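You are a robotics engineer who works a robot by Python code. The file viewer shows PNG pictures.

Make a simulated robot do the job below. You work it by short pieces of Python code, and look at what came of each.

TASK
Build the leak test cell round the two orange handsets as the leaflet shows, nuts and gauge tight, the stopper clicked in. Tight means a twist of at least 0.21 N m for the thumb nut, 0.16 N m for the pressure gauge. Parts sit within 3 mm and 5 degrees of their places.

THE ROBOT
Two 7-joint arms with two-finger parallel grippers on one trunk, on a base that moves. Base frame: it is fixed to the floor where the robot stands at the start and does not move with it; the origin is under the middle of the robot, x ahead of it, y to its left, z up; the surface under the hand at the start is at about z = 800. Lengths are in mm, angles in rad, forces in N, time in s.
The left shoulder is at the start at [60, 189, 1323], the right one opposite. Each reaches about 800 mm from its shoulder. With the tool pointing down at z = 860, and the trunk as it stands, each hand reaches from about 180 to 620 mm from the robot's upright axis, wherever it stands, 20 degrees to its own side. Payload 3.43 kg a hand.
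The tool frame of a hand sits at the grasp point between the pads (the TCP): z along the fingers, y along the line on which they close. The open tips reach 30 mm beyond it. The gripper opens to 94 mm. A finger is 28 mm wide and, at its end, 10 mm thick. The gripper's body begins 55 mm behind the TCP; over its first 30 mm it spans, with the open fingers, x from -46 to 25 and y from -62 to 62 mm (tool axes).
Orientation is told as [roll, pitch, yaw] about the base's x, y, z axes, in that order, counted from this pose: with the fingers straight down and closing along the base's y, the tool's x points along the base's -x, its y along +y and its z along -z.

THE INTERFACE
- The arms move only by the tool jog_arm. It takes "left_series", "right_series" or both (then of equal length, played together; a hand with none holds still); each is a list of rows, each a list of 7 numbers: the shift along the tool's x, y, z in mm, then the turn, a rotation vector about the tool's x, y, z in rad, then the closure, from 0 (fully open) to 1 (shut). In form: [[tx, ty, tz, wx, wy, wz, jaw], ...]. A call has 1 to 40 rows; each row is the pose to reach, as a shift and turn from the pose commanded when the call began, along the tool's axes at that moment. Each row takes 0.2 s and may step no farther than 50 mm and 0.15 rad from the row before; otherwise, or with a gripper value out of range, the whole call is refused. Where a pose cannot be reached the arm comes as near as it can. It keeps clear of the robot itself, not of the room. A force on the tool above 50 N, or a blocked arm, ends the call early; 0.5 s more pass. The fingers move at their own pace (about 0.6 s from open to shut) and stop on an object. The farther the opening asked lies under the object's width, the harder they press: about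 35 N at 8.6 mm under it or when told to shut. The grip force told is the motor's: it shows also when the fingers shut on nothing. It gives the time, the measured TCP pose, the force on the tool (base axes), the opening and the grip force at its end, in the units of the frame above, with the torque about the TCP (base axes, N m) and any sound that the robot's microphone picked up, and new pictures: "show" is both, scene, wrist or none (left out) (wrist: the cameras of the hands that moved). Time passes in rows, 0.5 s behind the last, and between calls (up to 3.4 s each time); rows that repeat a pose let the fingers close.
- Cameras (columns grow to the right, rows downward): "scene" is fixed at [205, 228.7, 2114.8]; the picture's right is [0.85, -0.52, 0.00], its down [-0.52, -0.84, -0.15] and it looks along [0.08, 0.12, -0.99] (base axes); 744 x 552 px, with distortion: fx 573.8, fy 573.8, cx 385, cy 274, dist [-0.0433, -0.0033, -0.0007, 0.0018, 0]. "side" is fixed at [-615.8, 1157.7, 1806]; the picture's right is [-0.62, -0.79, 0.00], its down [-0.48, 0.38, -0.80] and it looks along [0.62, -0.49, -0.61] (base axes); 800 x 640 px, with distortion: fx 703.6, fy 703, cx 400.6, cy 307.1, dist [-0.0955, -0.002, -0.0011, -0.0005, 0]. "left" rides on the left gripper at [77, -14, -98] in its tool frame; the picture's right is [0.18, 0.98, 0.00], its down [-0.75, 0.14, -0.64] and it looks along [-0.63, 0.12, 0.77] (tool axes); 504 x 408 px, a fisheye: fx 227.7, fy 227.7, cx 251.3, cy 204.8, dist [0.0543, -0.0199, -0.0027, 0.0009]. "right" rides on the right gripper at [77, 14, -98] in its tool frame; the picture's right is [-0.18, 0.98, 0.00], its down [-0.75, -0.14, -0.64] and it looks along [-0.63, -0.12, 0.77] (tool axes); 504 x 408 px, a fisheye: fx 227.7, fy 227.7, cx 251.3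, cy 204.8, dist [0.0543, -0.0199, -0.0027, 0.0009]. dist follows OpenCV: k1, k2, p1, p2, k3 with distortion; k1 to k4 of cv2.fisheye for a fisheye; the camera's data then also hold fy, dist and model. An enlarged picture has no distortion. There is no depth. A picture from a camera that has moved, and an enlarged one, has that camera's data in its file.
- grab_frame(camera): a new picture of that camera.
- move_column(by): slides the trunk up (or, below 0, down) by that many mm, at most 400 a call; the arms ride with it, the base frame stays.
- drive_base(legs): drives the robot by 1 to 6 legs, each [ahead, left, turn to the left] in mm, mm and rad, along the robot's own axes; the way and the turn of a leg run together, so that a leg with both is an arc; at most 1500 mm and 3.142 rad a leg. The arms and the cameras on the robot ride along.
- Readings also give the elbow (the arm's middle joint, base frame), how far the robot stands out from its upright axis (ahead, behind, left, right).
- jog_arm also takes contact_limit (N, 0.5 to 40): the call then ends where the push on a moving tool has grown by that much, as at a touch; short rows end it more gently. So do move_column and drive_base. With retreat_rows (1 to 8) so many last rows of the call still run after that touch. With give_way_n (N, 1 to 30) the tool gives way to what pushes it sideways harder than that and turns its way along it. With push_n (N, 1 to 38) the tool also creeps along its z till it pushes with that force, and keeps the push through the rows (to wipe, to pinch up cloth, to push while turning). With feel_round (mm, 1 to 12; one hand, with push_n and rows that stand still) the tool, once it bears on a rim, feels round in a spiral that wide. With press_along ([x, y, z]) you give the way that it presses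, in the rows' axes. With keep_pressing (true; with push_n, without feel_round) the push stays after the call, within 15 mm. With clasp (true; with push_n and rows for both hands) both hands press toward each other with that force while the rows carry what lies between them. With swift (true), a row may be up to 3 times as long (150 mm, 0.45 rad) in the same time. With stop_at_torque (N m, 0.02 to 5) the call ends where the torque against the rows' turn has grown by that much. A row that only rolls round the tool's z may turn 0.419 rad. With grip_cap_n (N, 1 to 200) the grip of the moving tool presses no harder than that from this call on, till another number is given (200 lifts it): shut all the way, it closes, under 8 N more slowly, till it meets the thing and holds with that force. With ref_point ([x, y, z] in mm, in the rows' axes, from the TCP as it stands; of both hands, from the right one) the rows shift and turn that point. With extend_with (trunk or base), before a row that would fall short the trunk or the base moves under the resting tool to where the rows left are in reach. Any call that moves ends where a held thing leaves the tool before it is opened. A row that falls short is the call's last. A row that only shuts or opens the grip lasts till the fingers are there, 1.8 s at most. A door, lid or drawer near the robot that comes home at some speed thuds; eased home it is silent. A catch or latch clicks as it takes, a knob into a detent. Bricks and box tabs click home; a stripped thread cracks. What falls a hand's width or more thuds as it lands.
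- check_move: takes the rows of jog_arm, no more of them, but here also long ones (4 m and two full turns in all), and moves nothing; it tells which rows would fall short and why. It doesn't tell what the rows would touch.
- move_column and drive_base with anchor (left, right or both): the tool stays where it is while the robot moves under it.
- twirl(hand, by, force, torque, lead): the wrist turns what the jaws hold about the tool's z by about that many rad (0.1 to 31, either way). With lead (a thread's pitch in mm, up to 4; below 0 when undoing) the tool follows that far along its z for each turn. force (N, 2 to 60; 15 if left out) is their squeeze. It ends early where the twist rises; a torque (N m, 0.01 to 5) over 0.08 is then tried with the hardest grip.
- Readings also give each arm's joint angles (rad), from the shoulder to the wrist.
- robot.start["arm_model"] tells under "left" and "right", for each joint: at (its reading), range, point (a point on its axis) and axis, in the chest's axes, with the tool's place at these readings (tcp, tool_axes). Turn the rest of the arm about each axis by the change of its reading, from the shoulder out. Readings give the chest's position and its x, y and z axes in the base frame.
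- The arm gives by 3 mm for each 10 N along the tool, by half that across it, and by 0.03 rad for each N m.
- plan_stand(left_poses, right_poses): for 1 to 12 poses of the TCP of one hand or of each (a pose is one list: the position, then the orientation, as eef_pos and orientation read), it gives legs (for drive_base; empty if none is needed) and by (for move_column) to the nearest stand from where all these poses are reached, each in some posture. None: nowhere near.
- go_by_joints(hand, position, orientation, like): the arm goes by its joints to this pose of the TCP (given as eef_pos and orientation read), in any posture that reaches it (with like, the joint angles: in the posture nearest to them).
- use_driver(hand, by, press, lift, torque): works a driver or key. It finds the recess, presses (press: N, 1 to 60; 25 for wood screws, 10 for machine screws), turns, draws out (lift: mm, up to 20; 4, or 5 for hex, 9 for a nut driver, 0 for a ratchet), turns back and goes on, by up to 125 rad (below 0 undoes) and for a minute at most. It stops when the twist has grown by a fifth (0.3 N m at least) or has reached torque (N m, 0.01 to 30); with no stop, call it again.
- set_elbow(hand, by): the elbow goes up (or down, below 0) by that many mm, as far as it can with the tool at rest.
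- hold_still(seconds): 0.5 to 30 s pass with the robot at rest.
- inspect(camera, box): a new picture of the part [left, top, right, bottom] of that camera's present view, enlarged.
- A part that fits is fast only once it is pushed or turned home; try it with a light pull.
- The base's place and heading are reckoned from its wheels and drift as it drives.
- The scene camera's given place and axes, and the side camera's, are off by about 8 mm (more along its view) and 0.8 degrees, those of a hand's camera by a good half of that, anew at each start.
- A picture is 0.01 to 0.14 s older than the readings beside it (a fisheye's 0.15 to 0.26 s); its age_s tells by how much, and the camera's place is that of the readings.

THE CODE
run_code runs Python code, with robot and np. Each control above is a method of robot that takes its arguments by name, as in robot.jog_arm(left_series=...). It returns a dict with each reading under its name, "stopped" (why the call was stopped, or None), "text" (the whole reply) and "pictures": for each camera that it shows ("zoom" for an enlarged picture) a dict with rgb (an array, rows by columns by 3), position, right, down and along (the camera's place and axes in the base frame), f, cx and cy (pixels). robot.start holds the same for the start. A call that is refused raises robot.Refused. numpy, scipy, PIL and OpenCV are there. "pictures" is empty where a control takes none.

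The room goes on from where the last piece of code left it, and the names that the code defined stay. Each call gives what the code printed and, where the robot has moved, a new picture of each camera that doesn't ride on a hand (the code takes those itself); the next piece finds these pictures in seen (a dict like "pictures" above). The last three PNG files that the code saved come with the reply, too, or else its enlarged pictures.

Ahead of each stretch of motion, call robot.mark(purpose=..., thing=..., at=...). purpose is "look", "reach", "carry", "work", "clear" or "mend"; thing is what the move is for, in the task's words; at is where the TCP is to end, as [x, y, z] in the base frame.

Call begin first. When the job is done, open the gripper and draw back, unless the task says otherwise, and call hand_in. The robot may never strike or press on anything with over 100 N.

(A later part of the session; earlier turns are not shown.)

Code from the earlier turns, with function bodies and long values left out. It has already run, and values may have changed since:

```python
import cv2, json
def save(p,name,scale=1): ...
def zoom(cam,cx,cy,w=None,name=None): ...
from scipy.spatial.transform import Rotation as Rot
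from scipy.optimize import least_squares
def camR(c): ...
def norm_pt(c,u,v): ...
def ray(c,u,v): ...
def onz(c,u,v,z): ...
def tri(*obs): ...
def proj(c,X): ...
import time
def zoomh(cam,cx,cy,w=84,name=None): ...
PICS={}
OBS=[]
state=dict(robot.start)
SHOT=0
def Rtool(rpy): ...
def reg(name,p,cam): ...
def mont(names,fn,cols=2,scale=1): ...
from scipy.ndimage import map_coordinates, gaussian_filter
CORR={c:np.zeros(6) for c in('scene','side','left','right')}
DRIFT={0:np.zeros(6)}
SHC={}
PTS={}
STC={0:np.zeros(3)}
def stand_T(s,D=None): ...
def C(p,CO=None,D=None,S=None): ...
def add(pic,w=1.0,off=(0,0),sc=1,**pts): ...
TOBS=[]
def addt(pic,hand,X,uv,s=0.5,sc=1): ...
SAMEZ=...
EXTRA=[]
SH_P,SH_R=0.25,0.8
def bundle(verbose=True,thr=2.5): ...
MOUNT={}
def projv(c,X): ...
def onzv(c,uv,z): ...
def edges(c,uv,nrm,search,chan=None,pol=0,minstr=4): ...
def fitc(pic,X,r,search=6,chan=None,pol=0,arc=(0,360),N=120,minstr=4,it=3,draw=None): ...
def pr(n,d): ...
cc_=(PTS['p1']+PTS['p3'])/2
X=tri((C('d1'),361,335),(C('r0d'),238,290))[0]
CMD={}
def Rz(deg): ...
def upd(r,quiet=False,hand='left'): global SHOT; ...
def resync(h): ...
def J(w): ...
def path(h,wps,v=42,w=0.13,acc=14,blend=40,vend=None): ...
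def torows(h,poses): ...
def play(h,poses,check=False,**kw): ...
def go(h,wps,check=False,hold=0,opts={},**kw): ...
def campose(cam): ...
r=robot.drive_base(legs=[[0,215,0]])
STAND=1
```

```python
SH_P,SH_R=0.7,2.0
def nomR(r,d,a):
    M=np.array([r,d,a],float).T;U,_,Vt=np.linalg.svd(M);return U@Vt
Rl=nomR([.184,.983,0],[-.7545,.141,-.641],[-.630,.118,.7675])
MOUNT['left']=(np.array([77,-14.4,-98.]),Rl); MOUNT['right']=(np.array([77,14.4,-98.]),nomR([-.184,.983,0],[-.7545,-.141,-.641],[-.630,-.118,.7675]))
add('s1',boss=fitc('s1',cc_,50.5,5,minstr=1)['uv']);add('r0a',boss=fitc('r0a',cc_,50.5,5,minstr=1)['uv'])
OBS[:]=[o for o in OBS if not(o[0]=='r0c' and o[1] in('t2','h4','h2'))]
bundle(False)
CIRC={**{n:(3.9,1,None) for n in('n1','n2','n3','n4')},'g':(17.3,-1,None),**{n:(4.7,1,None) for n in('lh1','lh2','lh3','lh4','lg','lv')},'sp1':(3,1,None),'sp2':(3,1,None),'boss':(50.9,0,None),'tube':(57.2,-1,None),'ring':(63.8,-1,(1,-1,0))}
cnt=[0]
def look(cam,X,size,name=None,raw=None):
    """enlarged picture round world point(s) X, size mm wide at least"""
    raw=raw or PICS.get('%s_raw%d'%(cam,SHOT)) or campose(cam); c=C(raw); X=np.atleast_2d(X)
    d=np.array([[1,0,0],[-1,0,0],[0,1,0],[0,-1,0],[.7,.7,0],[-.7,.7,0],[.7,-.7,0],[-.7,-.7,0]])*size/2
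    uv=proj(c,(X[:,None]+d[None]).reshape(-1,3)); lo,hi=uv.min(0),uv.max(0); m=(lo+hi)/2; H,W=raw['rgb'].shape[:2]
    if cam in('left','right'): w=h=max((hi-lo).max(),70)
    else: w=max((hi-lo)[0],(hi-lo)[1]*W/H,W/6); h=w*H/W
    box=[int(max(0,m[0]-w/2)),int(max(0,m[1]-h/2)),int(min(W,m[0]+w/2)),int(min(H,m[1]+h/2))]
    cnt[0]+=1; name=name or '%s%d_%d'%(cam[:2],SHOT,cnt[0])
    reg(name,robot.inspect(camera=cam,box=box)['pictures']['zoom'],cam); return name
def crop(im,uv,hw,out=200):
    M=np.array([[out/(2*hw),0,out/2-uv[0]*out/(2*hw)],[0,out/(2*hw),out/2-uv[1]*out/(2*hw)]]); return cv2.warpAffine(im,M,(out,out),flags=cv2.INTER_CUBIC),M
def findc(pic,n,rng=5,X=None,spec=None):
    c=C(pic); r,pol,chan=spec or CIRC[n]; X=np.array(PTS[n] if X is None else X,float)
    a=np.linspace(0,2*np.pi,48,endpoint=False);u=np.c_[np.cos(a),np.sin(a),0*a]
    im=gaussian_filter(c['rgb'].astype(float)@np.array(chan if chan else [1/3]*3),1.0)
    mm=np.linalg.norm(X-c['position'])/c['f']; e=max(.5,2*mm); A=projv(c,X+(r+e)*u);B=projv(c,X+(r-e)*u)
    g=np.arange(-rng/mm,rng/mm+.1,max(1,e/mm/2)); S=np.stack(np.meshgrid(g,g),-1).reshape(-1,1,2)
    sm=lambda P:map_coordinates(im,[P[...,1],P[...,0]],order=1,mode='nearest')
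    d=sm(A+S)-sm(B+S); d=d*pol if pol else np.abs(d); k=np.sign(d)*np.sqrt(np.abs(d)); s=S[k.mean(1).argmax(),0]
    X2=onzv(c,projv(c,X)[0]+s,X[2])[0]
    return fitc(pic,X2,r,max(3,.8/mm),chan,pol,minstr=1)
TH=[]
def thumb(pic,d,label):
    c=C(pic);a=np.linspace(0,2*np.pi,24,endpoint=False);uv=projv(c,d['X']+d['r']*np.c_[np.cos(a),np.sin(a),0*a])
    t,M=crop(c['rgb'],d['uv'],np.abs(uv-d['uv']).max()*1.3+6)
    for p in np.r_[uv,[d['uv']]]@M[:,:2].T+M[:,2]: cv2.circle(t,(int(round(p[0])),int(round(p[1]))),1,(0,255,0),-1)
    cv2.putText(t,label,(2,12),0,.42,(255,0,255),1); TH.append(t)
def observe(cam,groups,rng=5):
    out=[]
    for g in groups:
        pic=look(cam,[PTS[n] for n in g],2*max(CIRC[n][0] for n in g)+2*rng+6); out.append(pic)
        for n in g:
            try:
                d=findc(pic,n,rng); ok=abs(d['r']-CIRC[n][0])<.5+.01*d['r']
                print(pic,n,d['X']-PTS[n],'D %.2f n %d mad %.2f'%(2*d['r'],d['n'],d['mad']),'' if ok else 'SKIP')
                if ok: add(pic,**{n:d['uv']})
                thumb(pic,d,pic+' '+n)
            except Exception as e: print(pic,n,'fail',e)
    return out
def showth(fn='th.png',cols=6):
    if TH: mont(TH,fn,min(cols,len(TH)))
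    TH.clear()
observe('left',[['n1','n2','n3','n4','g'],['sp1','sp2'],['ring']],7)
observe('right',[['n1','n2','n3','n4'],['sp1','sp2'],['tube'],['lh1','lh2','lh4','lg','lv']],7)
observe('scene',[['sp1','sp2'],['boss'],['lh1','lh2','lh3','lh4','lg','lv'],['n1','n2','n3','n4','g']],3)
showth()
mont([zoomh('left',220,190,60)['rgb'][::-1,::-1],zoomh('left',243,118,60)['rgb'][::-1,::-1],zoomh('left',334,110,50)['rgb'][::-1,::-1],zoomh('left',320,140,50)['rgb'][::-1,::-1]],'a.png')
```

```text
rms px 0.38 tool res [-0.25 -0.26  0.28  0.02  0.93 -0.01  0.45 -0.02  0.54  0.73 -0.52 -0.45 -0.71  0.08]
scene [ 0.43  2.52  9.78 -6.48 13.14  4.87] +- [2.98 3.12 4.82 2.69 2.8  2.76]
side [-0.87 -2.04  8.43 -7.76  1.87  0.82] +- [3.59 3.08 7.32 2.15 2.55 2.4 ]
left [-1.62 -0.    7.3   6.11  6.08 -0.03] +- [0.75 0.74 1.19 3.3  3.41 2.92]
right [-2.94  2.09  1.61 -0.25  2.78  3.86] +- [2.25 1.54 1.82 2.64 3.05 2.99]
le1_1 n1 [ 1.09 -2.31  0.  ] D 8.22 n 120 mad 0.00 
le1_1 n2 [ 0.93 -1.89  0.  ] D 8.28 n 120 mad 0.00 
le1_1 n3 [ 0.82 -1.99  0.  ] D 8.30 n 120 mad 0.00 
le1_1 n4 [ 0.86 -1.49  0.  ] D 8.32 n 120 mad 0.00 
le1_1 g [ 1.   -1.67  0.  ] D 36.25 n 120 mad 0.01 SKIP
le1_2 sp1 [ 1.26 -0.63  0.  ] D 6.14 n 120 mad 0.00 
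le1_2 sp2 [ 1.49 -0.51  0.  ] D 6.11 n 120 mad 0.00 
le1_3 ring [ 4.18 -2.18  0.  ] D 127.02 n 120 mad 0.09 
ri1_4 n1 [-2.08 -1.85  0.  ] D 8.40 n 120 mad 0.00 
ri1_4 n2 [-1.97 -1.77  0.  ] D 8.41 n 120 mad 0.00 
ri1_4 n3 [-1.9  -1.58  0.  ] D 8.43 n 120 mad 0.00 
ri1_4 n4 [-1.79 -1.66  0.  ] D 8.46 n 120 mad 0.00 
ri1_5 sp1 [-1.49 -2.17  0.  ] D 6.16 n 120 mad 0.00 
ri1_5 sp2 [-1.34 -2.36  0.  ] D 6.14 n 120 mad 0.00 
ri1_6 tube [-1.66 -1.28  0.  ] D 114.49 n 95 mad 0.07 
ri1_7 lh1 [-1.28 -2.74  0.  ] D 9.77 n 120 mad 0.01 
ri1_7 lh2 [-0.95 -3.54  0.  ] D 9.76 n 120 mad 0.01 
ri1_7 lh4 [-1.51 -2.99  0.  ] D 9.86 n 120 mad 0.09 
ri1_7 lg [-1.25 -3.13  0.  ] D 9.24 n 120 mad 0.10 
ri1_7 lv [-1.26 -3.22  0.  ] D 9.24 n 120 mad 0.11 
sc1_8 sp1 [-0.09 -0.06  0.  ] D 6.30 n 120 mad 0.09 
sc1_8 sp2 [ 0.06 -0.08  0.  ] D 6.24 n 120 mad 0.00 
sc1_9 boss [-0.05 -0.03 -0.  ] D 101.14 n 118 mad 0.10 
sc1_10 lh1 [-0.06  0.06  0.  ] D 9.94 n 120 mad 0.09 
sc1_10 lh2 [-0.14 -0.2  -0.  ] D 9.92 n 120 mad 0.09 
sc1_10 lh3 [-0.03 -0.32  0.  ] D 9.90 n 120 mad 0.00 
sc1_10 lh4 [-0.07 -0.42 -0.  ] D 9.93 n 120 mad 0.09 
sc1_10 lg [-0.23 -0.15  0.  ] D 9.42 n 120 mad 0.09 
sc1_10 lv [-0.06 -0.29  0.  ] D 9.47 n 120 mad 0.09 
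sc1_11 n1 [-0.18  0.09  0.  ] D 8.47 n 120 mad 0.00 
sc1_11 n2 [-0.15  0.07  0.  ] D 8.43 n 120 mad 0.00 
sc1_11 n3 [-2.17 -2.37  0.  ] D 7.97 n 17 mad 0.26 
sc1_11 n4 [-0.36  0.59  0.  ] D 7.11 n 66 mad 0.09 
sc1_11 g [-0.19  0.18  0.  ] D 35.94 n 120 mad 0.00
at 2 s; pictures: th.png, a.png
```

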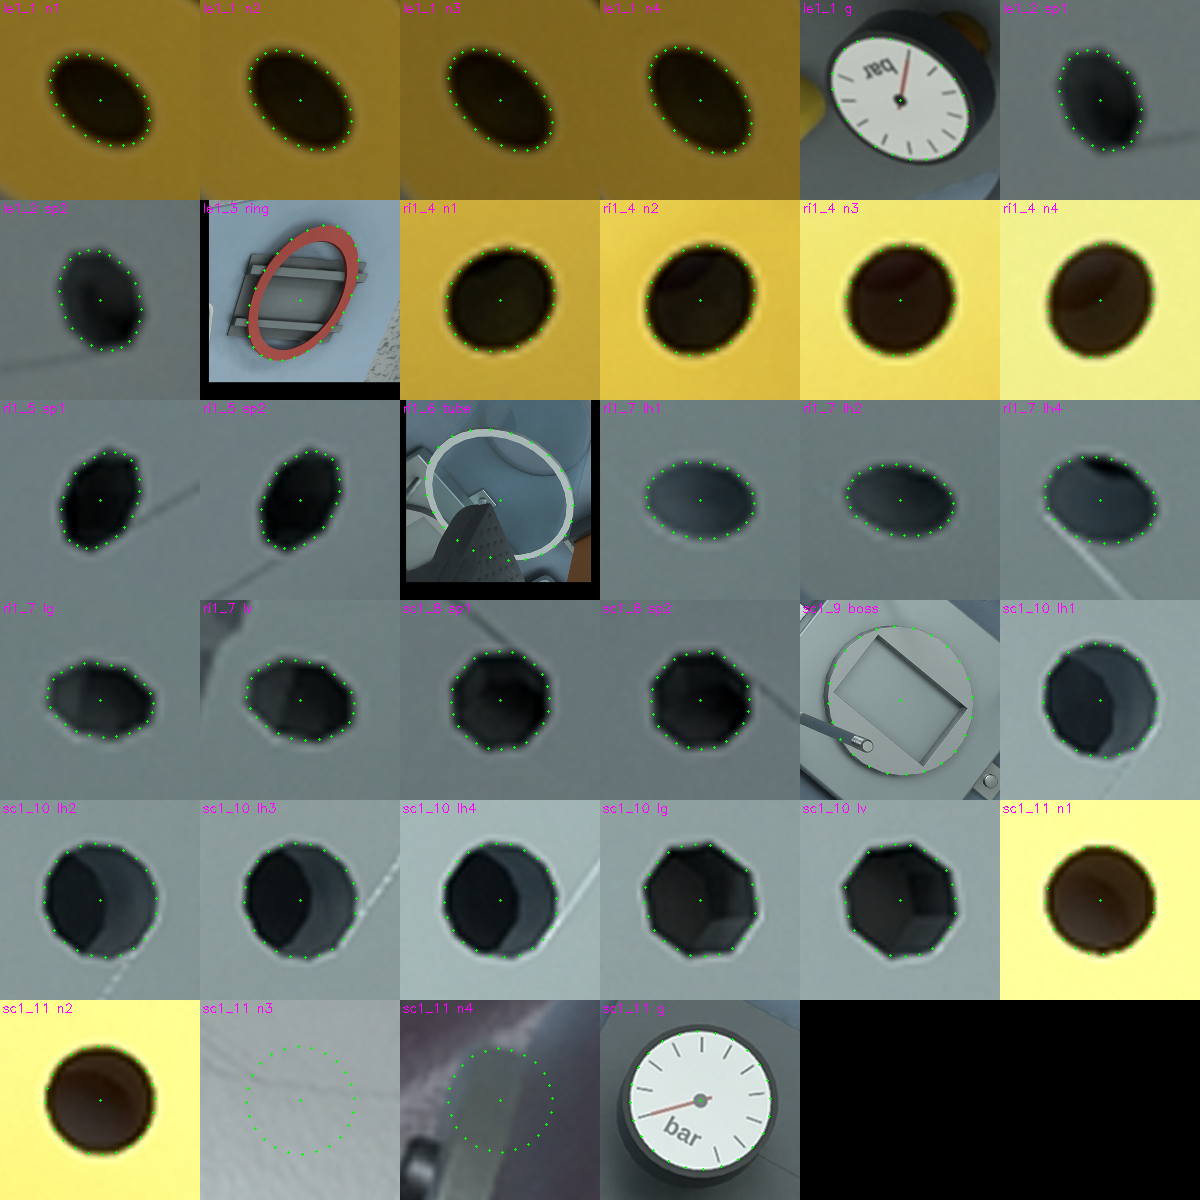

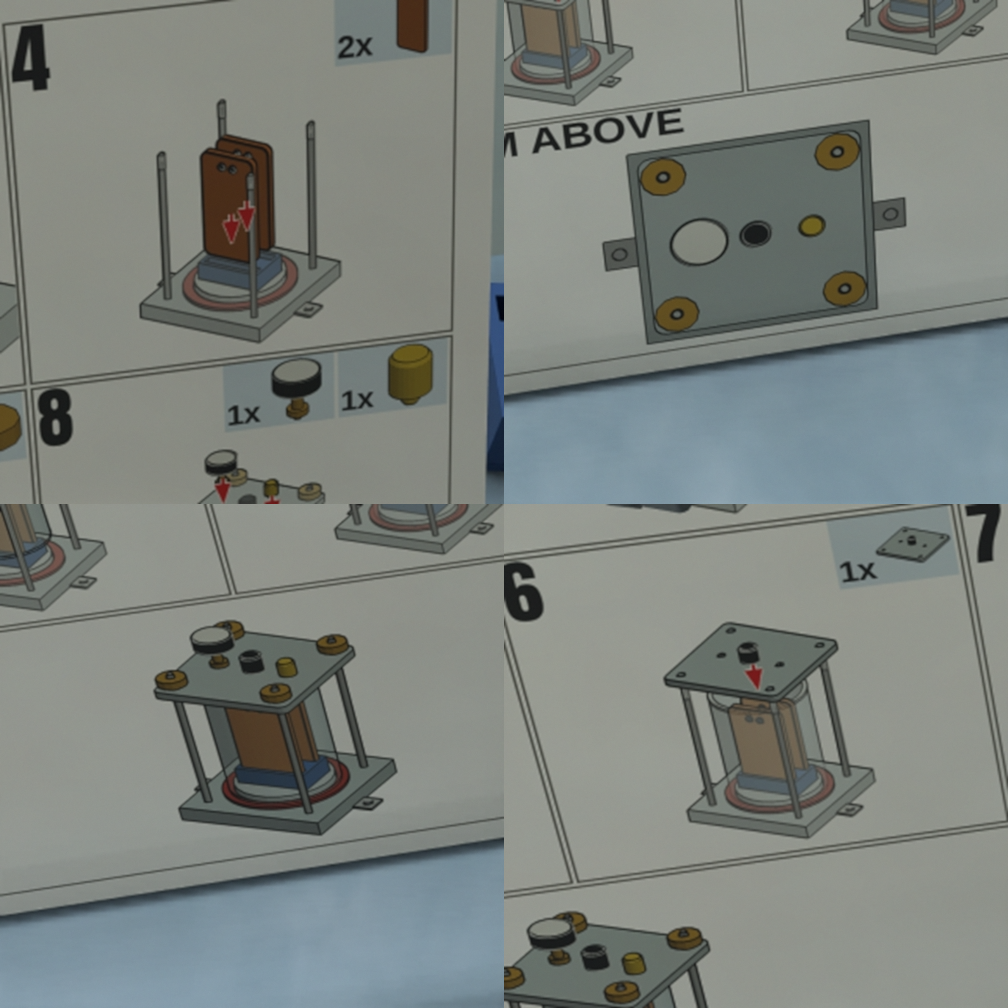

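```python
OBS[:]=[o for o in OBS if not(o[0]=='sc1_11' and o[1] in('n3','n4'))]
def edges(c,uv,nrm,search,chan=None,pol=0,minstr=4):
    im=c['rgb'].astype(float); ts=np.arange(-search,search+.01,0.25)
    P=uv[:,None,:]+ts[None,:,None]*nrm[:,None,:]
    ok=(P[...,0].min(1)>1)&(P[...,0].max(1)<im.shape[1]-2)&(P[...,1].min(1)>1)&(P[...,1].max(1)<im.shape[0]-2)
    pr=np.stack([map_coordinates(gaussian_filter(im[...,k],0.8),[P[...,1],P[...,0]],order=3,mode='nearest') for k in range(3)],-1)
    g=gaussian_filter(np.gradient(pr,0.25,axis=1),(0,2,0))
    if chan is not None: s=g@np.array(chan,float); s=s*pol if pol else np.abs(s)
    elif pol: s=g.mean(-1)*pol
    else: s=np.linalg.norm(g,axis=-1)
    i=s.argmax(1); ok&=(s.max(1)>minstr)&(i>0)&(i<len(ts)-1); i=np.clip(i,1,len(ts)-2); k=np.arange(len(uv))
    a,b,c_=s[k,i-1],s[k,i],s[k,i+1]; dl=np.clip(.5*(a-c_)/np.minimum(a-2*b+c_,-1e-9),-1,1)*.25
    return P[k,i]+dl[:,None]*nrm,ok
for n in('n1','n2','n3','n4'): CIRC[n]=(4.2,1,None)
for n in('lh1','lh2','lh3','lh4'): CIRC[n]=(4.95,1,None)
CIRC['g']=(18,-1,None);CIRC['boss']=(50.6,0,None);CIRC['ring']=(63.5,-1,(1,-1,0))
add('le1_1',g=findc('le1_1','g')['uv'])
for o in list(OBS):
    if o[1] in CIRC and o[1] not in('boss','ring','tube'):
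        d=findc(o[0],o[1],1,X=onz(C(o[0]),o[2],o[3],PTS[o[1]][2])); dd=np.hypot(*(d['uv']-o[2:4]))
        if dd<2: add(o[0],2.0,**{o[1]:d['uv']})
        else: print('kept',o,dd)
t=time.time();bundle();print(time.time()-t)
def W2B(X,s=None):
    R,t=stand_T(STAND if s is None else s); return R.T@(np.array(X,float)-t)
ring=W2B(PTS['ring']);print(ring)
go('left',[([ring[0]+5,ring[1]-25,1030],Rz(6),J(74)),([ring[0],ring[1],905],Rz(8),J(68))],check=True,blend=90)
```

```text
rms px 0.37 tool res [-0.18 -0.17  0.34  0.11  0.98 -0.02  0.48  0.02  0.53  0.81 -0.51 -0.38 -0.7   0.18]
scene [ 0.85  1.67 10.05 -7.45 12.99  4.64] +- [2.55 2.56 4.68 2.22 2.31 2.76]
side [-1.7  -1.24  8.77 -7.15  2.73 -0.69] +- [3.5  2.67 6.93 1.75 2.42 2.21]
left [-1.83  0.17  7.37  7.91  7.37  0.12] +- [0.65 0.66 1.13 2.74 2.73 2.62]
right [-2.77  2.94  1.56  0.45  3.14  5.07] +- [2.11 1.36 1.47 2.14 2.64 2.74]
stand 1 [ 1.17 -0.15  0.07  1.28  0.46  4.24] +- [1.1  1.43 0.44 1.11 0.96 1.95]
('left', 0) [-0.11 -0.01 -0.24 -0.75 -0.39  0.21]
('left', 1) [-0.25 -0.07  0.26  1.57  1.84  0.36]
('right', 0) [-0.15 -0.23  0.19 -1.14  0.07  0.91]
('right', 1) [ 0.26  0.07 -0.12  2.4  -0.04 -1.09]
At [ 523.3   -27.64 1018.24] +- [2.33 2.51 1.97]
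Bt [ 559.81 -137.64 1018.26] +- [2.65 3.11 1.97]
Ct [ 413.54  -63.73 1018.21] +- [1.94 2.62 1.97]
Dt [ 449.72 -174.15 1018.23] +- [2.29 3.24 1.97]
boss [ 486.17 -100.36  832.84] +- [2.45 3.   3.47]
g [462.16 361.8  857.53] +- [1.8  1.12 2.5 ]
h1 [521.03 484.31 836.47] +- [2.13 1.39 2.75]
h2 [569.89 492.42 836.46] +- [2.38 1.48 2.76]
h3 [581.77 416.44 836.49] +- [2.42 1.36 2.75]
h4 [533.32 408.68 836.48] +- [2.18 1.28 2.76]
lg [688.62   0.92 827.2 ] +- [3.16 2.62 2.9 ]
lh1 [687.24  62.04 827.21] +- [3.09 2.35 2.89]
lh2 [727.43 -46.3  827.2 ] +- [3.41 2.9  2.9 ]
lh3 [619.1  -86.55 827.19] +- [2.91 2.98 2.9 ]
lh4 [578.93  21.75 827.19] +- [2.58 2.4  2.89]
lv [617.68 -25.45 827.19] +- [2.83 2.67 2.89]
n1 [442.54 296.57 828.4 ] +- [1.76 1.22 2.64]
n2 [394.48 301.86 828.39] +- [1.56 1.17 2.64]
n3 [384.27 254.77 828.39] +- [1.55 1.29 2.64]
n4 [344.72 295.13 828.36] +- [1.4  1.15 2.64]
p1 [498.56 -55.22 831.71] +- [2.44 2.75 3.24]
p2 [ 523.12 -130.12  831.7 ] +- [2.66 3.18 3.24]
p3 [ 474.39 -145.72  831.71] +- [2.46 3.24 3.24]
ring [124.48 866.52 819.84] +- [1.97 2.86 2.92]
sp1 [259.13 429.96 817.12] +- [1.25 1.06 2.7 ]
sp2 [251.32 453.62 817.16] +- [1.25 1.1  2.7 ]
st [491.06 309.63 831.89] +- [2.01 1.29 2.72]
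t1 [307.76 312.7  811.99] +- [1.32 1.15 2.75]
t2 [364.59 208.78 812.05] +- [1.55 1.5  2.75]
t3 [539.13 304.17 812.03] +- [2.24 1.38 2.75]
t4 [481.91 408.34 811.98] +- [1.98 1.22 2.75]
tube [385.15  75.07 965.79] +- [1.65 1.93 2.08]
0.4017906188964844
[126.11 867.73 818.81]
15 rows: every row is in reach
at 2 s; pictures: scene, side
```

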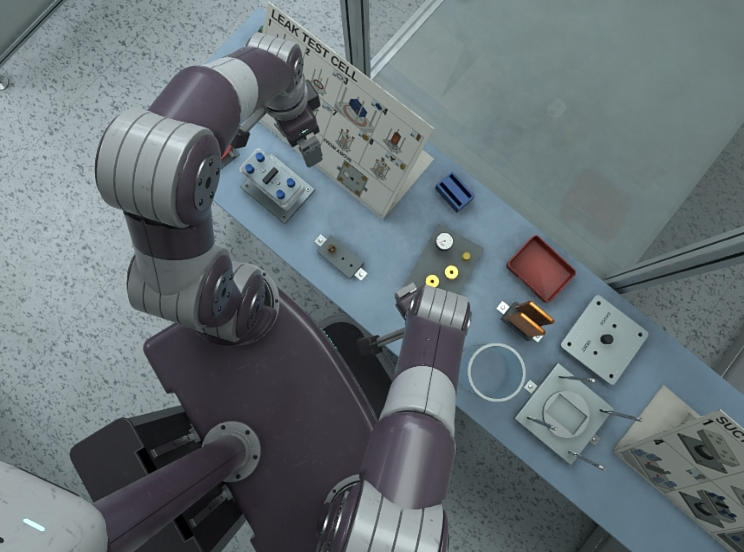

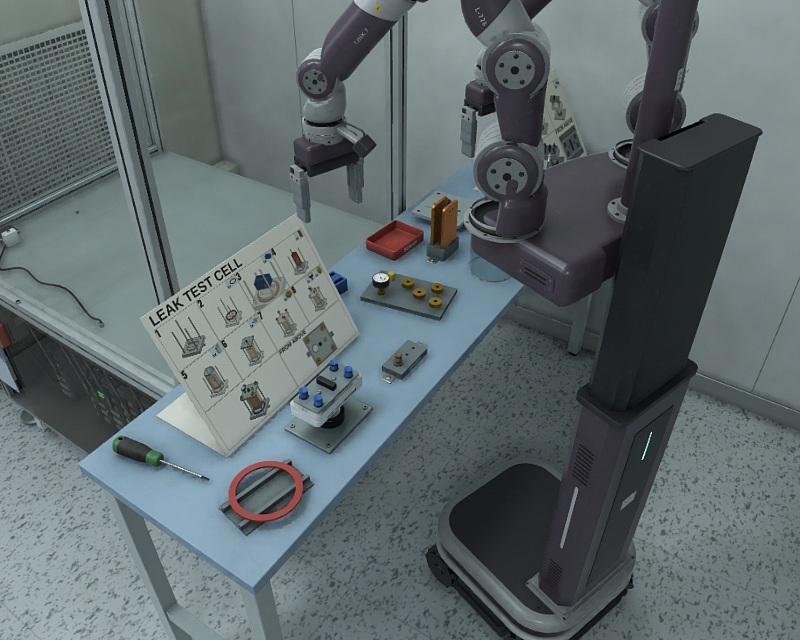

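```python
robot.mark(purpose='reach',thing='red sealing ring',at=[126,868,841])
r=go('left',[([ring[0]+5,ring[1]-25,1030],Rz(6),J(74)),([ring[0],ring[1],885],Rz(8),J(68))],blend=90)
p=campose('left'); save(p,'a.png',2)
def camtool(p,corr=False):
    """tool pose from a hand picture's own data (corr: in the fitted world)"""
    if isinstance(p,str): p=PICS[p]
    m,Rm=MOUNT[p['cam']]
    if corr:
        k=CORR[p['cam']]; m=m+Rm@k[:3]; Rm=Rm@Rot.from_rotvec(k[3:]*1e-3).as_matrix(); p=C(p)
    R=camR(p)@Rm.T; return p['position']-R@m,R
def rpy(R): return Rot.from_matrix(R@np.diag([-1.,1,-1])).as_euler('xyz',degrees=True)
a,b=camtool(p);print(a,rpy(b))
n=look('side',[PTS['ring'],PTS['ring']+[0,0,90]],150);save(PICS[n],'b.png');print(n)
```

```text
t=6.4 stopped: None | pos [125.1, 865.6, 887.1] rpy(deg) [ 0.   -0.34  7.96] F [1.1, -0.2, 0.3] T [-0.03, -0.01, 0.01] w 69.0 gf 0.2 q [1.438, 1.312, 0.321, 1.035, 0.01, 0.469, -1.302] chest [-0.5, 218.2, 1322.8]
    {"left joints allow a turn about the tool's z of": [1.571, -4.189]}
   read-cmd [-1.01 -2.13  2.1 ] mrad [ 0.83 -5.94 -0.63]
[123.76 867.76 887.44] [ 0.15 -0.3   8.12]
si2_12
at 6 s; pictures: scene, side, a.png, b.png
```

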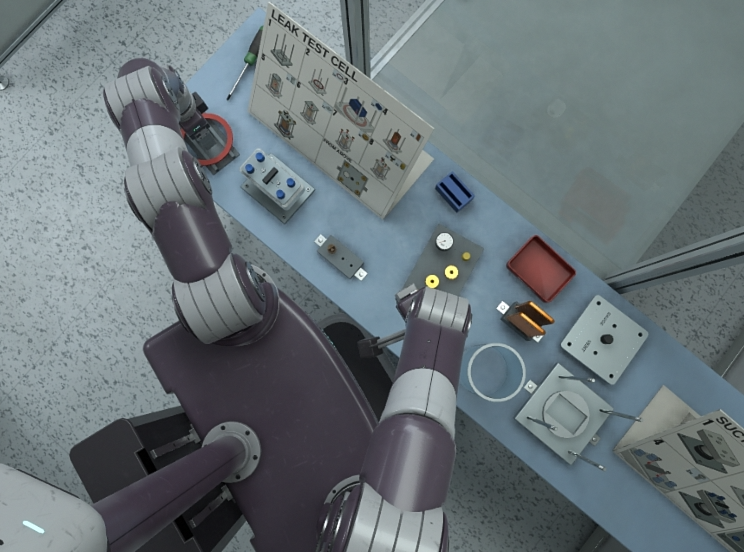

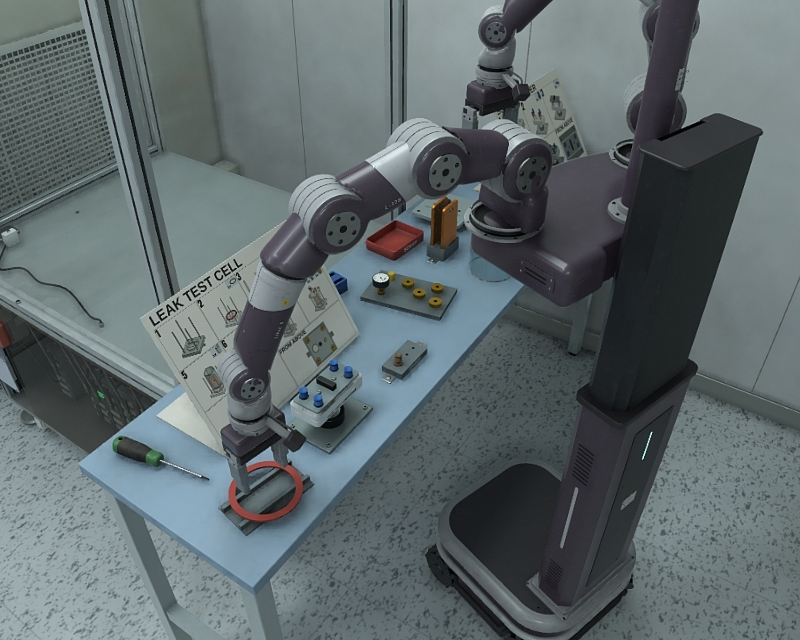

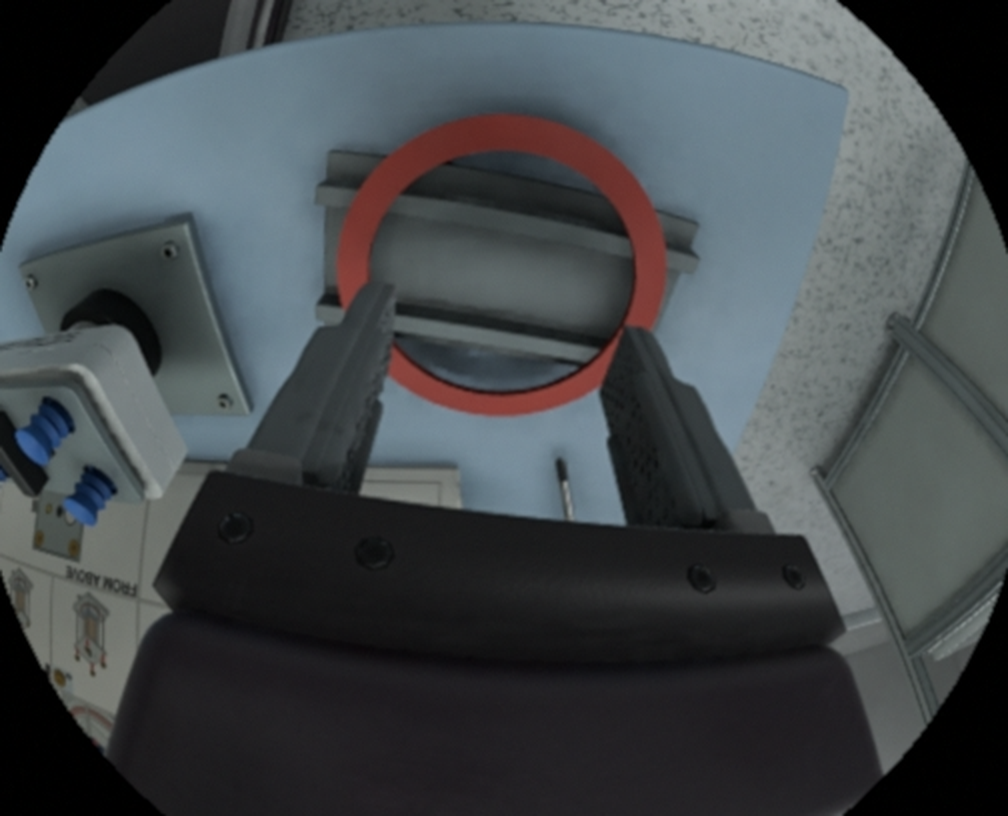

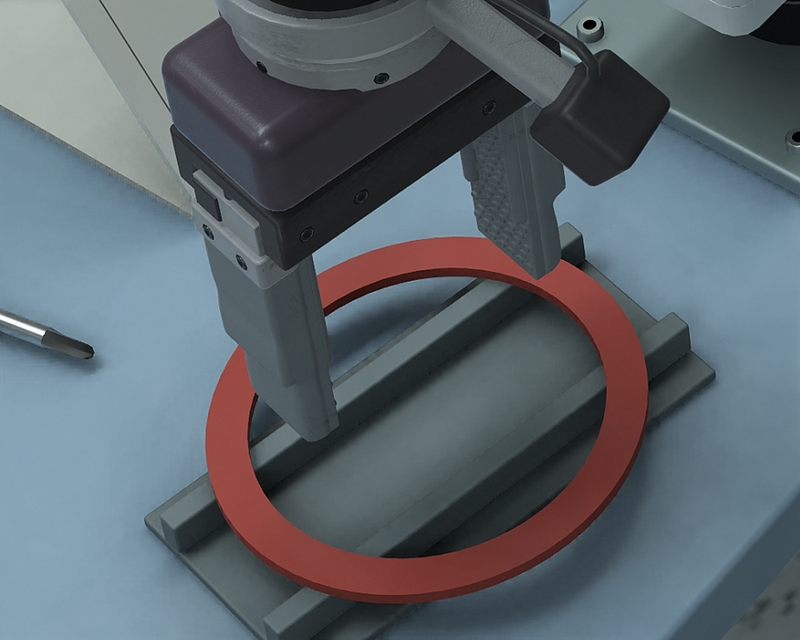

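```python
ROBS={}
def addr(pic,n,d,arc=(0,360),N=12,w=1.):
    a=np.radians(np.linspace(arc[0],arc[1],N,endpoint=(arc[1]-arc[0])<360)); c=C(pic)
    ROBS[(pic,n)]=(projv(c,d['X']+d['r']*np.c_[np.cos(a),np.sin(a),0*a]),w); add(pic,0.05,**{n.split('|')[0]:d['uv']})
RAD={}
import inspect as _i
def bundle(verbose=True,thr=2.5,show=()):
    names=sorted({o[1] for o in OBS if len({(PICS[q[0]]['cam'],PICS[q[0]]['shot'] if PICS[q[0]]['cam'] in('left','right') else 0) for q in OBS if q[1]==o[1]})>=2})
    ob=[o for o in OBS if o[1] in names]
    for n in names:
        if n not in PTS: PTS[n]=tri(*[(C(o[0]),o[2],o[3]) for o in ob if o[1]==n])[0]
    cams=list(CORR); pics=sorted({o[0] for o in ob}|{o[0] for o in TOBS})
    st=sorted({PICS[p]['stand'] for p in pics if PICS[p]['cam'] in('left','right')}-{0})
    sh=sorted({(PICS[p]['cam'],PICS[p]['shot']) for p in pics if PICS[p]['cam'] in('left','right')})
    shp={(PICS[p]['cam'],PICS[p]['shot']):i for i,p in enumerate(pics)}
    rob={k:v for k,v in ROBS.items() if k[1].split('|')[0] in names}; rn=sorted({k[1] for k in rob})
    tp=sorted(TPAR)
    x0=np.concatenate([CORR[c] for c in cams]+[DRIFT.get(s,np.zeros(6)) for s in st]+[SHC.get(s,np.zeros(6)) for s in sh]+[[RAD.get(n,50.) for n in rn]]+[[TPAR[n][0] for n in tp]]+[PTS[n] for n in names])
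    def unpack(x):
        i=0;CO={};D={0:np.zeros(6)};S={};P={};Ra={};T={}
        for c in cams: CO[c]=x[i:i+6];i+=6
        for s in st: D[s]=x[i:i+6];i+=6
        for s in sh: S[s]=x[i:i+6];i+=6
        for n in rn: Ra[n]=x[i];i+=1
        for n in tp: T[n]=x[i];i+=1
        for n in names: P[n]=x[i:i+3];i+=3
        return CO,D,S,P,Ra,T
    pi=np.array([pics.index(o[0]) for o in ob]); ni=np.array([names.index(o[1]) for o in ob])
    dn=np.array([norm_pt(PICS[o[0]],o[2],o[3]) for o in ob]); dn=dn[:,:2]/dn[:,2:]
    wf=np.array([PICS[o[0]]['f']*o[4] for o in ob])
    tn=[norm_pt(PICS[o[0]],o[3],o[4]) for o in TOBS]
    cache={}
    def cc(p,CO,D,S):
        q=PICS[p]; h=q['cam'] in('left','right')
        key=(q['cam'],q['shot'] if h else 0); val=CO[q['cam']].tobytes()+(D[q['stand']].tobytes()+S[key].tobytes() if h else b'')
        if key not in cache or cache[key][0]!=val:
            c=C(p,CO,D,S); cache[key]=(val,c['position'],c['R'])
        return cache[key][1:]
    prior={}
    for s in sh:
        q=PICS[pics[shp[s]]]; a,b=camtool(q); prior[s]=.5*np.r_[q['tp']-a,Rot.from_matrix(q['tR']@b.T).as_rotvec()*1e3]
    def f(x):
        CO,D,S,P,Ra,T=unpack(x); cs=[cc(p,CO,D,S) for p in pics]
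        pos=np.array([c[0] for c in cs])[pi]; R=np.array([c[1] for c in cs])[pi]; X=x[-3*len(names):].reshape(-1,3)[ni]
        Y=np.einsum('ni,nij->nj',X-pos,R); r=[((Y[:,:2]/Y[:,2:]-dn)*wf[:,None]).ravel()]
        mt={h:(MOUNT[h][0]+MOUNT[h][1]@CO[h][:3],MOUNT[h][1]@Rot.from_rotvec(CO[h][3:]*1e-3).as_matrix()) for h in MOUNT}
        for o,d in zip(TOBS,tn):
            q=PICS[o[0]]; Xt=np.array(o[2](T),float) if callable(o[2]) else o[2]; y=mt[o[1]][1].T@(Xt-mt[o[1]][0])
            if q['cam']!=o[1]:
                hp,hR=cs[shp[(o[1],q['shot'])]]; p_,R_=cs[pics.index(o[0])]; y=R_.T@(hp+hR@y-p_)
            r.append((y[:2]-d[:2]/d[2]*y[2])/o[5])
        for (pic,n),(uv,w) in rob.items():
            q=PICS[pic]; p_,R_=cs[pics.index(pic)]; Xc=P[n.split('|')[0]]; d=np.c_[(uv-[q['cx'],q['cy']])/q['f'],np.ones(len(uv))]@R_.T; k=(Xc[2]-p_[2])/d[:,2]
            r.append((np.linalg.norm(p_+d*k[:,None]-Xc,axis=1)-Ra[n])/k*q['f']*w)
        for c in cams: r.append(CO[c]/(np.array([6,6,12,9,9,9]) if c in('scene','side') else np.array([3,3,7,5,5,5])))
        for s in st: r.append(D[s]/np.array([10,10,.3,.3,.3,15]))
        for s in sh: r.append((S[s]-prior[s])/np.array([SH_P]*3+[SH_R]*3))
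        r.append([(T[n]-TPAR[n][1])/TPAR[n][2] for n in tp])
        for g in SAMEZ:
            z=np.array([P[n][2] for n in g if n in P])
            if len(z)>1: r.append((z-z.mean())/0.1)
        for e in EXTRA: r.append(np.atleast_1d(e(P,D)))
        return np.concatenate(r)
    s=least_squares(f,x0,loss='soft_l1',f_scale=2.0,max_nfev=40)
    CO,D,S,P,Ra,T=unpack(s.x); CORR.update(CO);DRIFT.update(D);SHC.update(S);PTS.update(P);RAD.update(Ra)
    for n in tp: TPAR[n][0]=T[n]
    sd=np.sqrt(np.diag(np.linalg.inv(s.jac.T@s.jac))); sC,sD,sS,sP,_,_=unpack(sd)
    res=s.fun[:2*len(ob)].reshape(-1,2)
    print('rms px',np.sqrt((res**2).mean()).round(2),'dia',{n:round(2*v,2) for n,v in Ra.items()})
    for o,r in zip(ob,res):
        if np.hypot(*r)>thr: print('  out',o[:2],r)
    print('left',CO['left'],'+-',sC['left'],'stand',D[st[-1]])
    if verbose:
        print('tool res',s.fun[2*len(ob):2*len(ob)+2*len(TOBS)],{n:round(v,2) for n,v in T.items()})
        for c in cams: print(c,CO[c],'+-',sC[c])
        for s_ in sh: print(s_,S[s_],'reading-cam',2*prior[s_])
    for n in show: print(n,P[n],'+-',sP[n])
TPAR={}
def addt(pic,hand,X,uv,s=0.5,sc=1): TOBS.append((pic,hand,X if callable(X) else np.array(X,float),(uv[0]+.5)/sc-.5,(uv[1]+.5)/sc-.5,s))
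SH_P,SH_R=0.6,1.6
n=look('left',PTS['ring'],140); 
OBS[:]=[o for o in OBS if o[1]!='ring']
for p in (n,'le1_3','l0d','s5','d3'):
    d=findc(p,'ring',5,spec=(63.5,-1,(1,-1,0))); d=fitc(p,d['X'],d['r'],4,chan=(1,-1,0),pol=-1)
    if p=='d3':
        continue
    pr(p,d); addr(p,'ring',d); thumb(p,d,p); d=fitc(p,d['X'],51.7,4,chan=(1,-1,0),pol=1); pr(p,d); addr(p,'ring|in',d)
for p in('s6','d1','r0d','ri1_6'):
    d=findc(p,'tube',3);addr(p,'tube',d)
n2=look('left',[[76,933,802],[97,785,802]],20); save(PICS[n2],'a.png',2);print(n2)
sc=[reg('ls%d'%i,zoomh('left',u,v,40),'left')['name'] for i,(u,v) in enumerate([(117,264),(187,276),(351,289),(397,288)])]
mont(sc,'b.png')
reg('lf3',zoomh('left',185,170,84),'left');reg('lf4',zoomh('left',322,195,84),'left');mont(['lf3','lf4'],'c.png',2,1.5)
bundle(show=['ring'])
```

```text
le2_13 [121.72 865.64 819.84] D=128.50 n=101 mad=0.04
le2_13 [121.73 865.63 819.84] D=104.04 n=105 mad=0.05
le1_3 [124.58 866.17 819.84] D=127.96 n=120 mad=0.10
le1_3 [124.4  866.32 819.84] D=102.96 n=116 mad=0.10
l0d [124.52 866.83 819.84] D=127.87 n=116 mad=0.11
l0d [124.43 866.91 819.84] D=103.16 n=119 mad=0.08
s5 [124.3  866.7  819.84] D=127.79 n=116 mad=0.07
s5 [124.27 866.75 819.84] D=103.41 n=117 mad=0.04
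le2_14
rms px 0.39 dia {'ring': np.float64(127.5), 'ring|in': np.float64(103.1), 'tube': np.float64(113.97)}
left [-2.1   0.36  8.13  8.97  9.76 -2.02] +- [0.58 0.59 1.06 1.96 2.14 1.99] stand [ 0.69 -1.47  0.08  0.2   0.01  2.13]
tool res [-0.41 -0.28  0.11  0.05  0.43 -0.17  0.26 -0.37  0.22  0.57 -0.28 -0.42 -0.6   0.24] {}
scene [ 2.08  0.7  11.97 -8.83 12.67  1.89] +- [2.18 2.1  2.81 1.67 1.79 2.38]
side [ 1.13  0.17 12.4  -6.35  1.26 -3.17] +- [3.08 2.06 4.39 1.33 2.18 1.72]
left [-2.1   0.36  8.13  8.97  9.76 -2.02] +- [0.58 0.59 1.06 1.96 2.14 1.99]
right [-2.54  3.71  2.66  0.16  4.01  1.6 ] +- [1.31 1.2  1.44 1.71 2.17 2.06]
('left', 0) [ 0.33 -1.06 -0.81 -1.52 -0.21  0.17] reading-cam [ 1.09 -2.23 -0.71 -1.43  0.06  1.2 ]
('left', 1) [-0.53 -0.28  0.27  1.45  2.83  2.09] reading-cam [-0.67  0.16  0.1   1.13  2.88  1.98]
('left', 2) [ 0.97 -0.62  0.03 -0.88 -0.74 -1.4 ] reading-cam [ 1.34 -2.16 -0.34 -2.5  -1.17 -2.78]
('right', 0) [ 0.31 -0.33 -0.07 -1.12  0.96  0.38] reading-cam [ 0.24 -0.62 -0.48 -0.    0.74  0.98]
('right', 1) [ 0.59  0.4  -0.76  3.62  0.93  0.43] reading-cam [ 1.37  0.99 -1.3   3.74  2.96  0.29]
ring [123.55 864.1  819.81] +- [1.5  1.32 1.25]
at 6 s; pictures: a.png, b.png, c.png
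```

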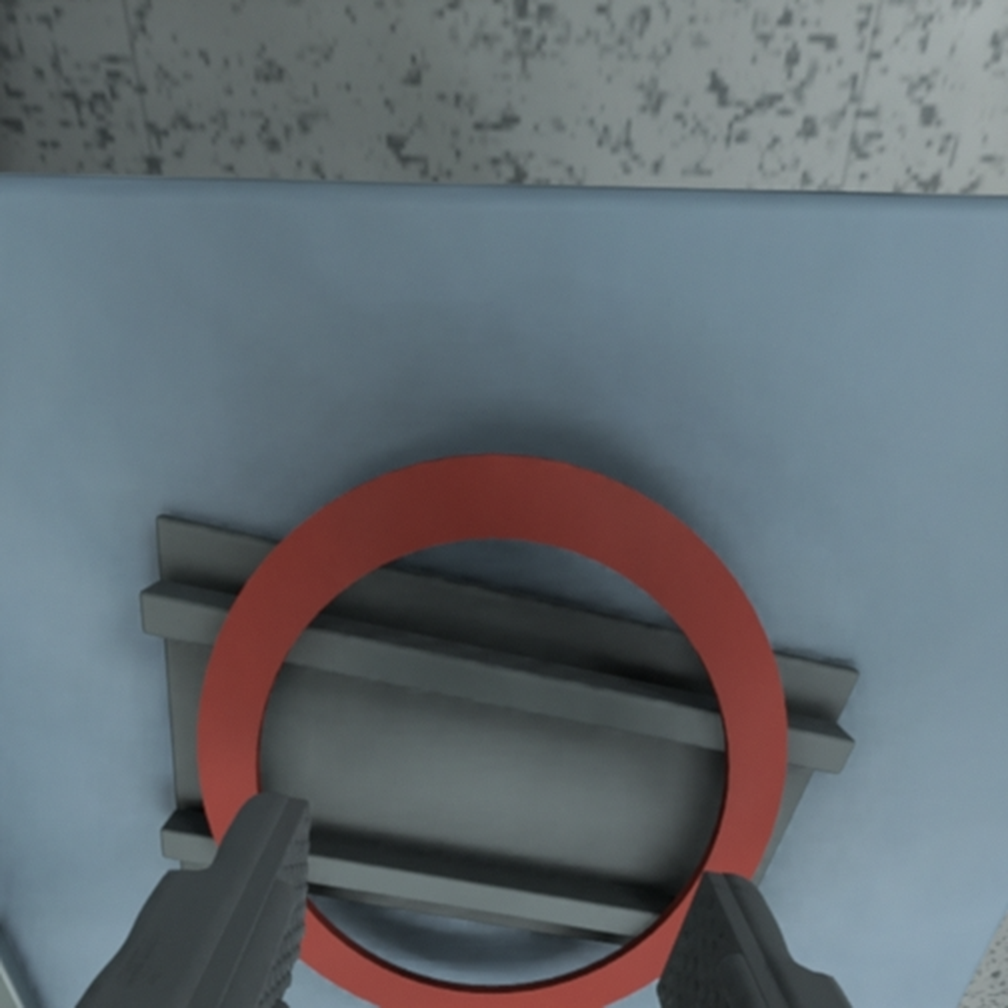

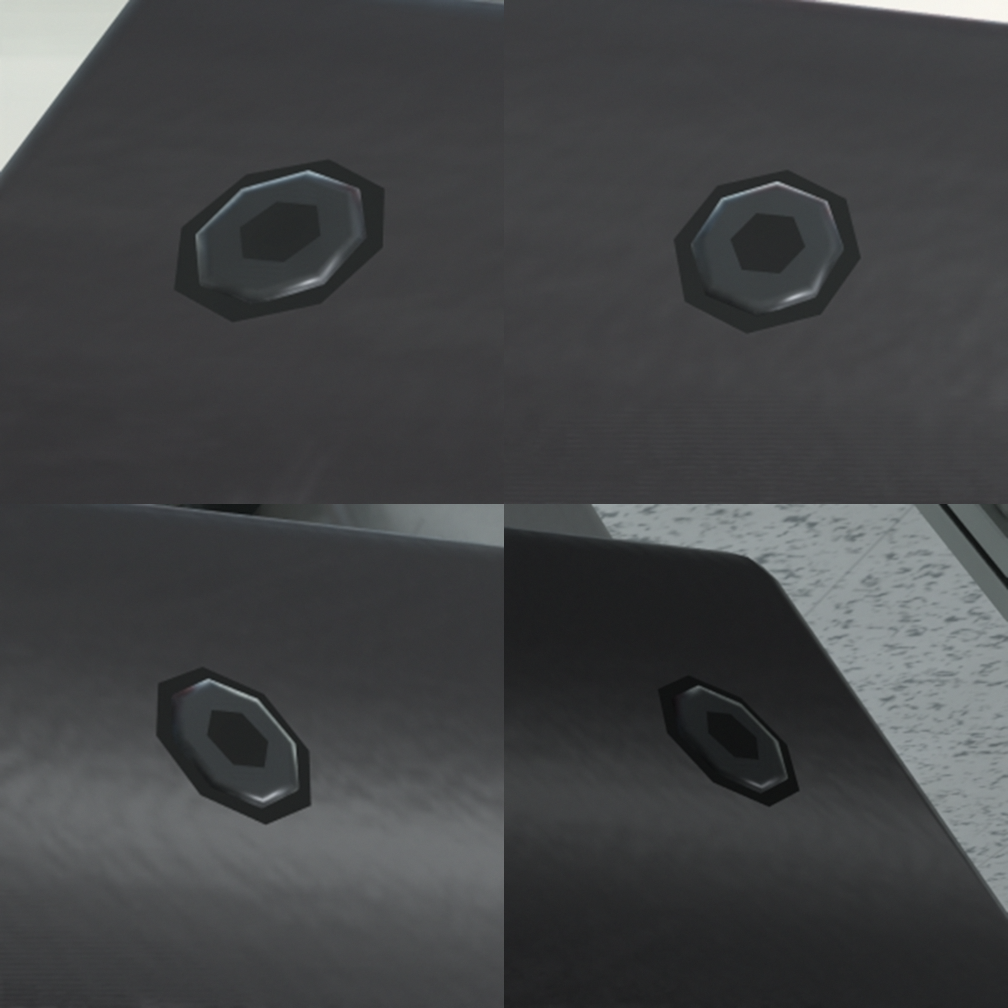

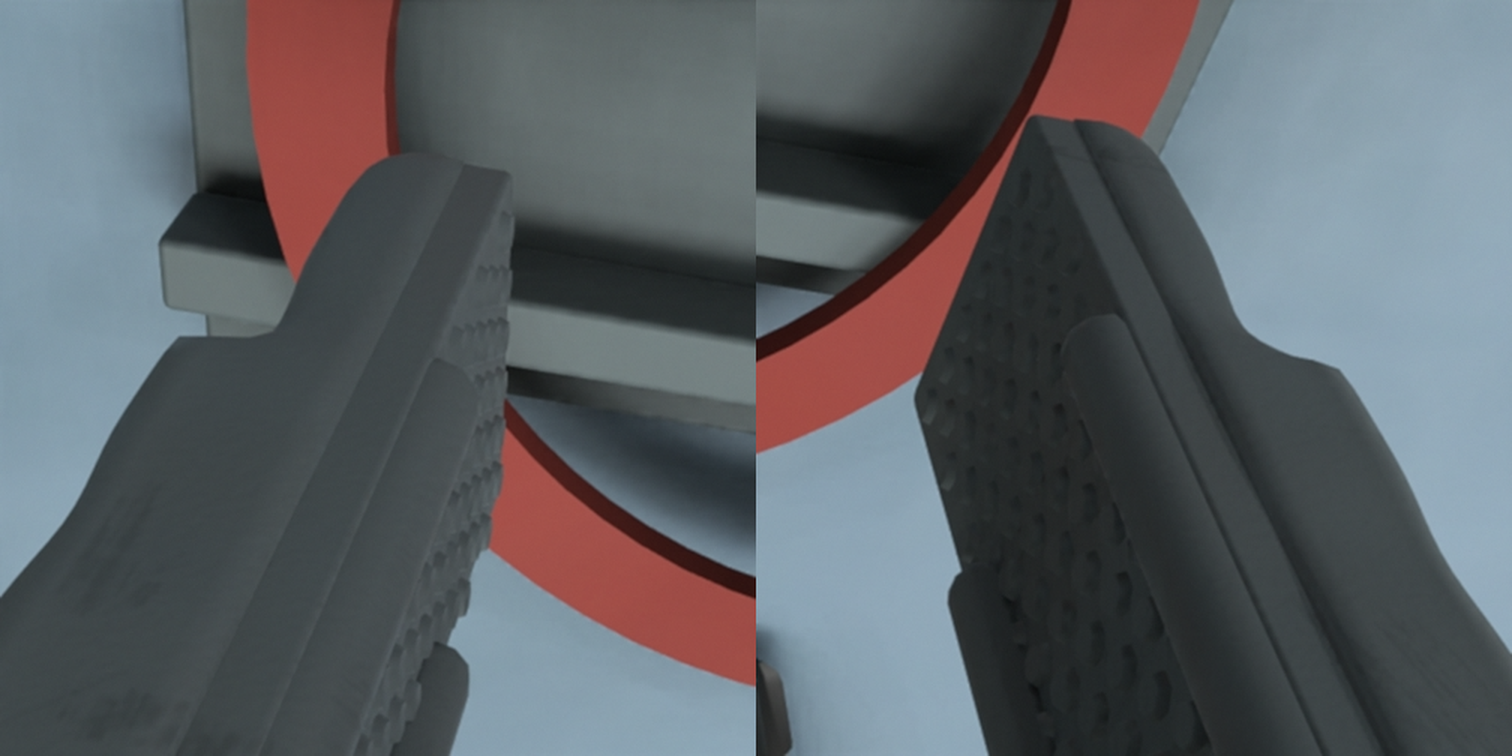

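```python
TPAR.update(sx=[20,20,5],sz=[-66,-66,5],sy1=[50,50,10],sy2=[27,27,10],ins=[.5,.5,1.],hw=[14,14,.5],padt=[3.5,3.5,1],tz=[30,30,.3])
TOBS.clear()
def fc(sx,sy,w,b=0): return lambda T:(sx*T['hw'],sy*(w/2+T['ins']+b*T['padt']),T['tz'])
def scw(k,s): return lambda T:(T['sx'],s*T[k],T['sz'])
addt('d5','left',fc(-1,-1,94.2),(420,493),.7);addt('d5','left',fc(1,-1,94.2),(476,523),.7);addt('d5','left',fc(1,1,94.2),(242,611),.7)
addt('si2_12','left',fc(-1,-1,69),(479,236),.7);addt('si2_12','left',fc(1,-1,69),(536,280),.7);addt('si2_12','left',fc(1,1,69),(339,430),.7)
for pic,sy,w,s,a,b,c in[('lf1',-1,94.2,2,(718,285),(666,277),(726,612)),('lf2',1,94.2,2,(318,217),(361,223),(180,505)),('lf3',-1,69,1.5,(512.5,172),(463,164),(502,482)),('lf4',1,69,1.5,(275,114.5),(318,119),(158,398))]:
    addt(pic,'left',fc(1,sy,w),a,.15,s);addt(pic,'left',fc(1,sy,w,1),b,.2,s);addt(pic,'left',fc(-1,sy,w),c,.2 if sy>0 else .6,s)
for pic,k,s,uv in[('ls0','sy1',-1,(283,238)),('ls1','sy2',-1,(263.5,248.5)),('ls2','sy2',1,(233.5,239.3)),('ls3','sy1',1,(222.8,235.2))]: addt(pic,'left',scw(k,s),uv,.04)
for pic,k,s,uv in[('d5','sy1',1,(291,325)),('d5','sy2',1,(338,309)),('d5','sy2',-1,(448,272)),('d5','sy1',-1,(493,258)),('si2_12','sy1',1,(307,234)),('si2_12','sy2',1,(361,197)),('si2_12','sy2',-1,(489,107))]: addt(pic,'left',scw(k,s),uv,.35)
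add('le2_14',.6,sc=2,rs3=(158,519),rs1=(859,675));add('s5',.6,rs1=(182,211),rs3=(409,485));add('d3',.6,rs1=(272,589),rs3=(678,279))
bundle(show=['ring','rs1','rs3','t1','boss','At'])
def intool(pic,X):
    p,R=camtool(pic,True); return R.T@(np.array(X)-p)
a,b=camtool('le2_13',True);print(a,rpy(b),'ring in tool',intool('le2_13',PTS['ring']))
```

```text
rms px 0.39 dia {'ring': np.float64(127.62), 'ring|in': np.float64(103.2), 'tube': np.float64(114.15)}
left [-2.15  0.55  7.22  9.22  9.19 -0.61] +- [0.12 0.31 0.57 1.61 0.92 0.66] stand [ 0.99 -1.04  0.06  0.21 -0.    2.36]
tool res [-0.45 -0.14  0.    0.17 -0.51  0.32 -0.85 -2.47  0.05  0.64 -0.21 -1.63 -0.73  0.09 -0.18 -0.27 -0.22  0.34  0.11 -0.43  0.27  0.3   0.41 -0.53  0.15  0.1
  0.34 -0.14 -0.34  0.91 -0.49 -0.59 -0.35  0.73 -0.35 -0.3   0.22 -0.47 -0.03  0.1  -0.1   0.16  0.09  0.3  -0.   -0.02 -0.28  0.31  0.63  0.18  0.15 -0.56
 -0.4   0.37 -0.16 -0.13  0.08  0.67] {'hw': np.float64(13.66), 'ins': np.float64(0.73), 'padt': np.float64(3.44), 'sx': np.float64(24.14), 'sy1': np.float64(39.28), 'sy2': np.float64(21.58), 'sz': np.float64(-63.99), 'tz': np.float64(30.0)}
scene [ 1.17  0.89  9.87 -9.01 13.12  3.15] +- [1.79 1.93 1.98 1.54 1.49 1.5 ]
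side [-0.46  0.1   9.61 -6.41  2.53 -2.32] +- [2.01 1.43 2.47 1.07 1.43 1.27]
left [-2.15  0.55  7.22  9.22  9.19 -0.61] +- [0.12 0.31 0.57 1.61 0.92 0.66]
right [-3.3   3.5   1.34  0.12  2.96  2.61] +- [1.12 0.96 1.05 1.67 1.77 1.62]
('left', 0) [ 0.34 -1.1  -0.74 -1.81 -0.03  0.39] reading-cam [ 1.09 -2.23 -0.71 -1.43  0.06  1.2 ]
('left', 1) [-0.6  -0.37  0.26  1.04  2.73  2.16] reading-cam [-0.67  0.16  0.1   1.13  2.88  1.98]
('left', 2) [ 1.04 -0.46 -0.04 -0.1  -0.74 -1.04] reading-cam [ 1.34 -2.16 -0.34 -2.5  -1.17 -2.78]
('right', 0) [ 0.3  -0.3  -0.05 -1.13  0.95  0.41] reading-cam [ 0.24 -0.62 -0.48 -0.    0.74  0.98]
('right', 1) [ 0.58  0.36 -0.77  3.63  0.92  0.28] reading-cam [ 1.37  0.99 -1.3   3.74  2.96  0.29]
ring [123.42 864.52 820.38] +- [1.09 1.08 0.89]
rs1 [ 74.21 933.   802.93] +- [1.25 1.26 1.16]
rs3 [ 95.17 785.35 801.9 ] +- [1.11 1.05 1.18]
t1 [307.7  311.44 811.4 ] +- [0.82 0.71 1.04]
boss [ 486.77 -101.56  832.87] +- [1.39 1.34 2.3 ]
At [ 523.93  -28.46 1018.18] +- [1.23 1.11 1.13]
[124.26 865.62 887.59] [ 0.15 -0.34  8.2 ] ring in tool [ 1.39 -1.15 67.2 ]
at 6 s; pictures: none, as the robot has not moved
```

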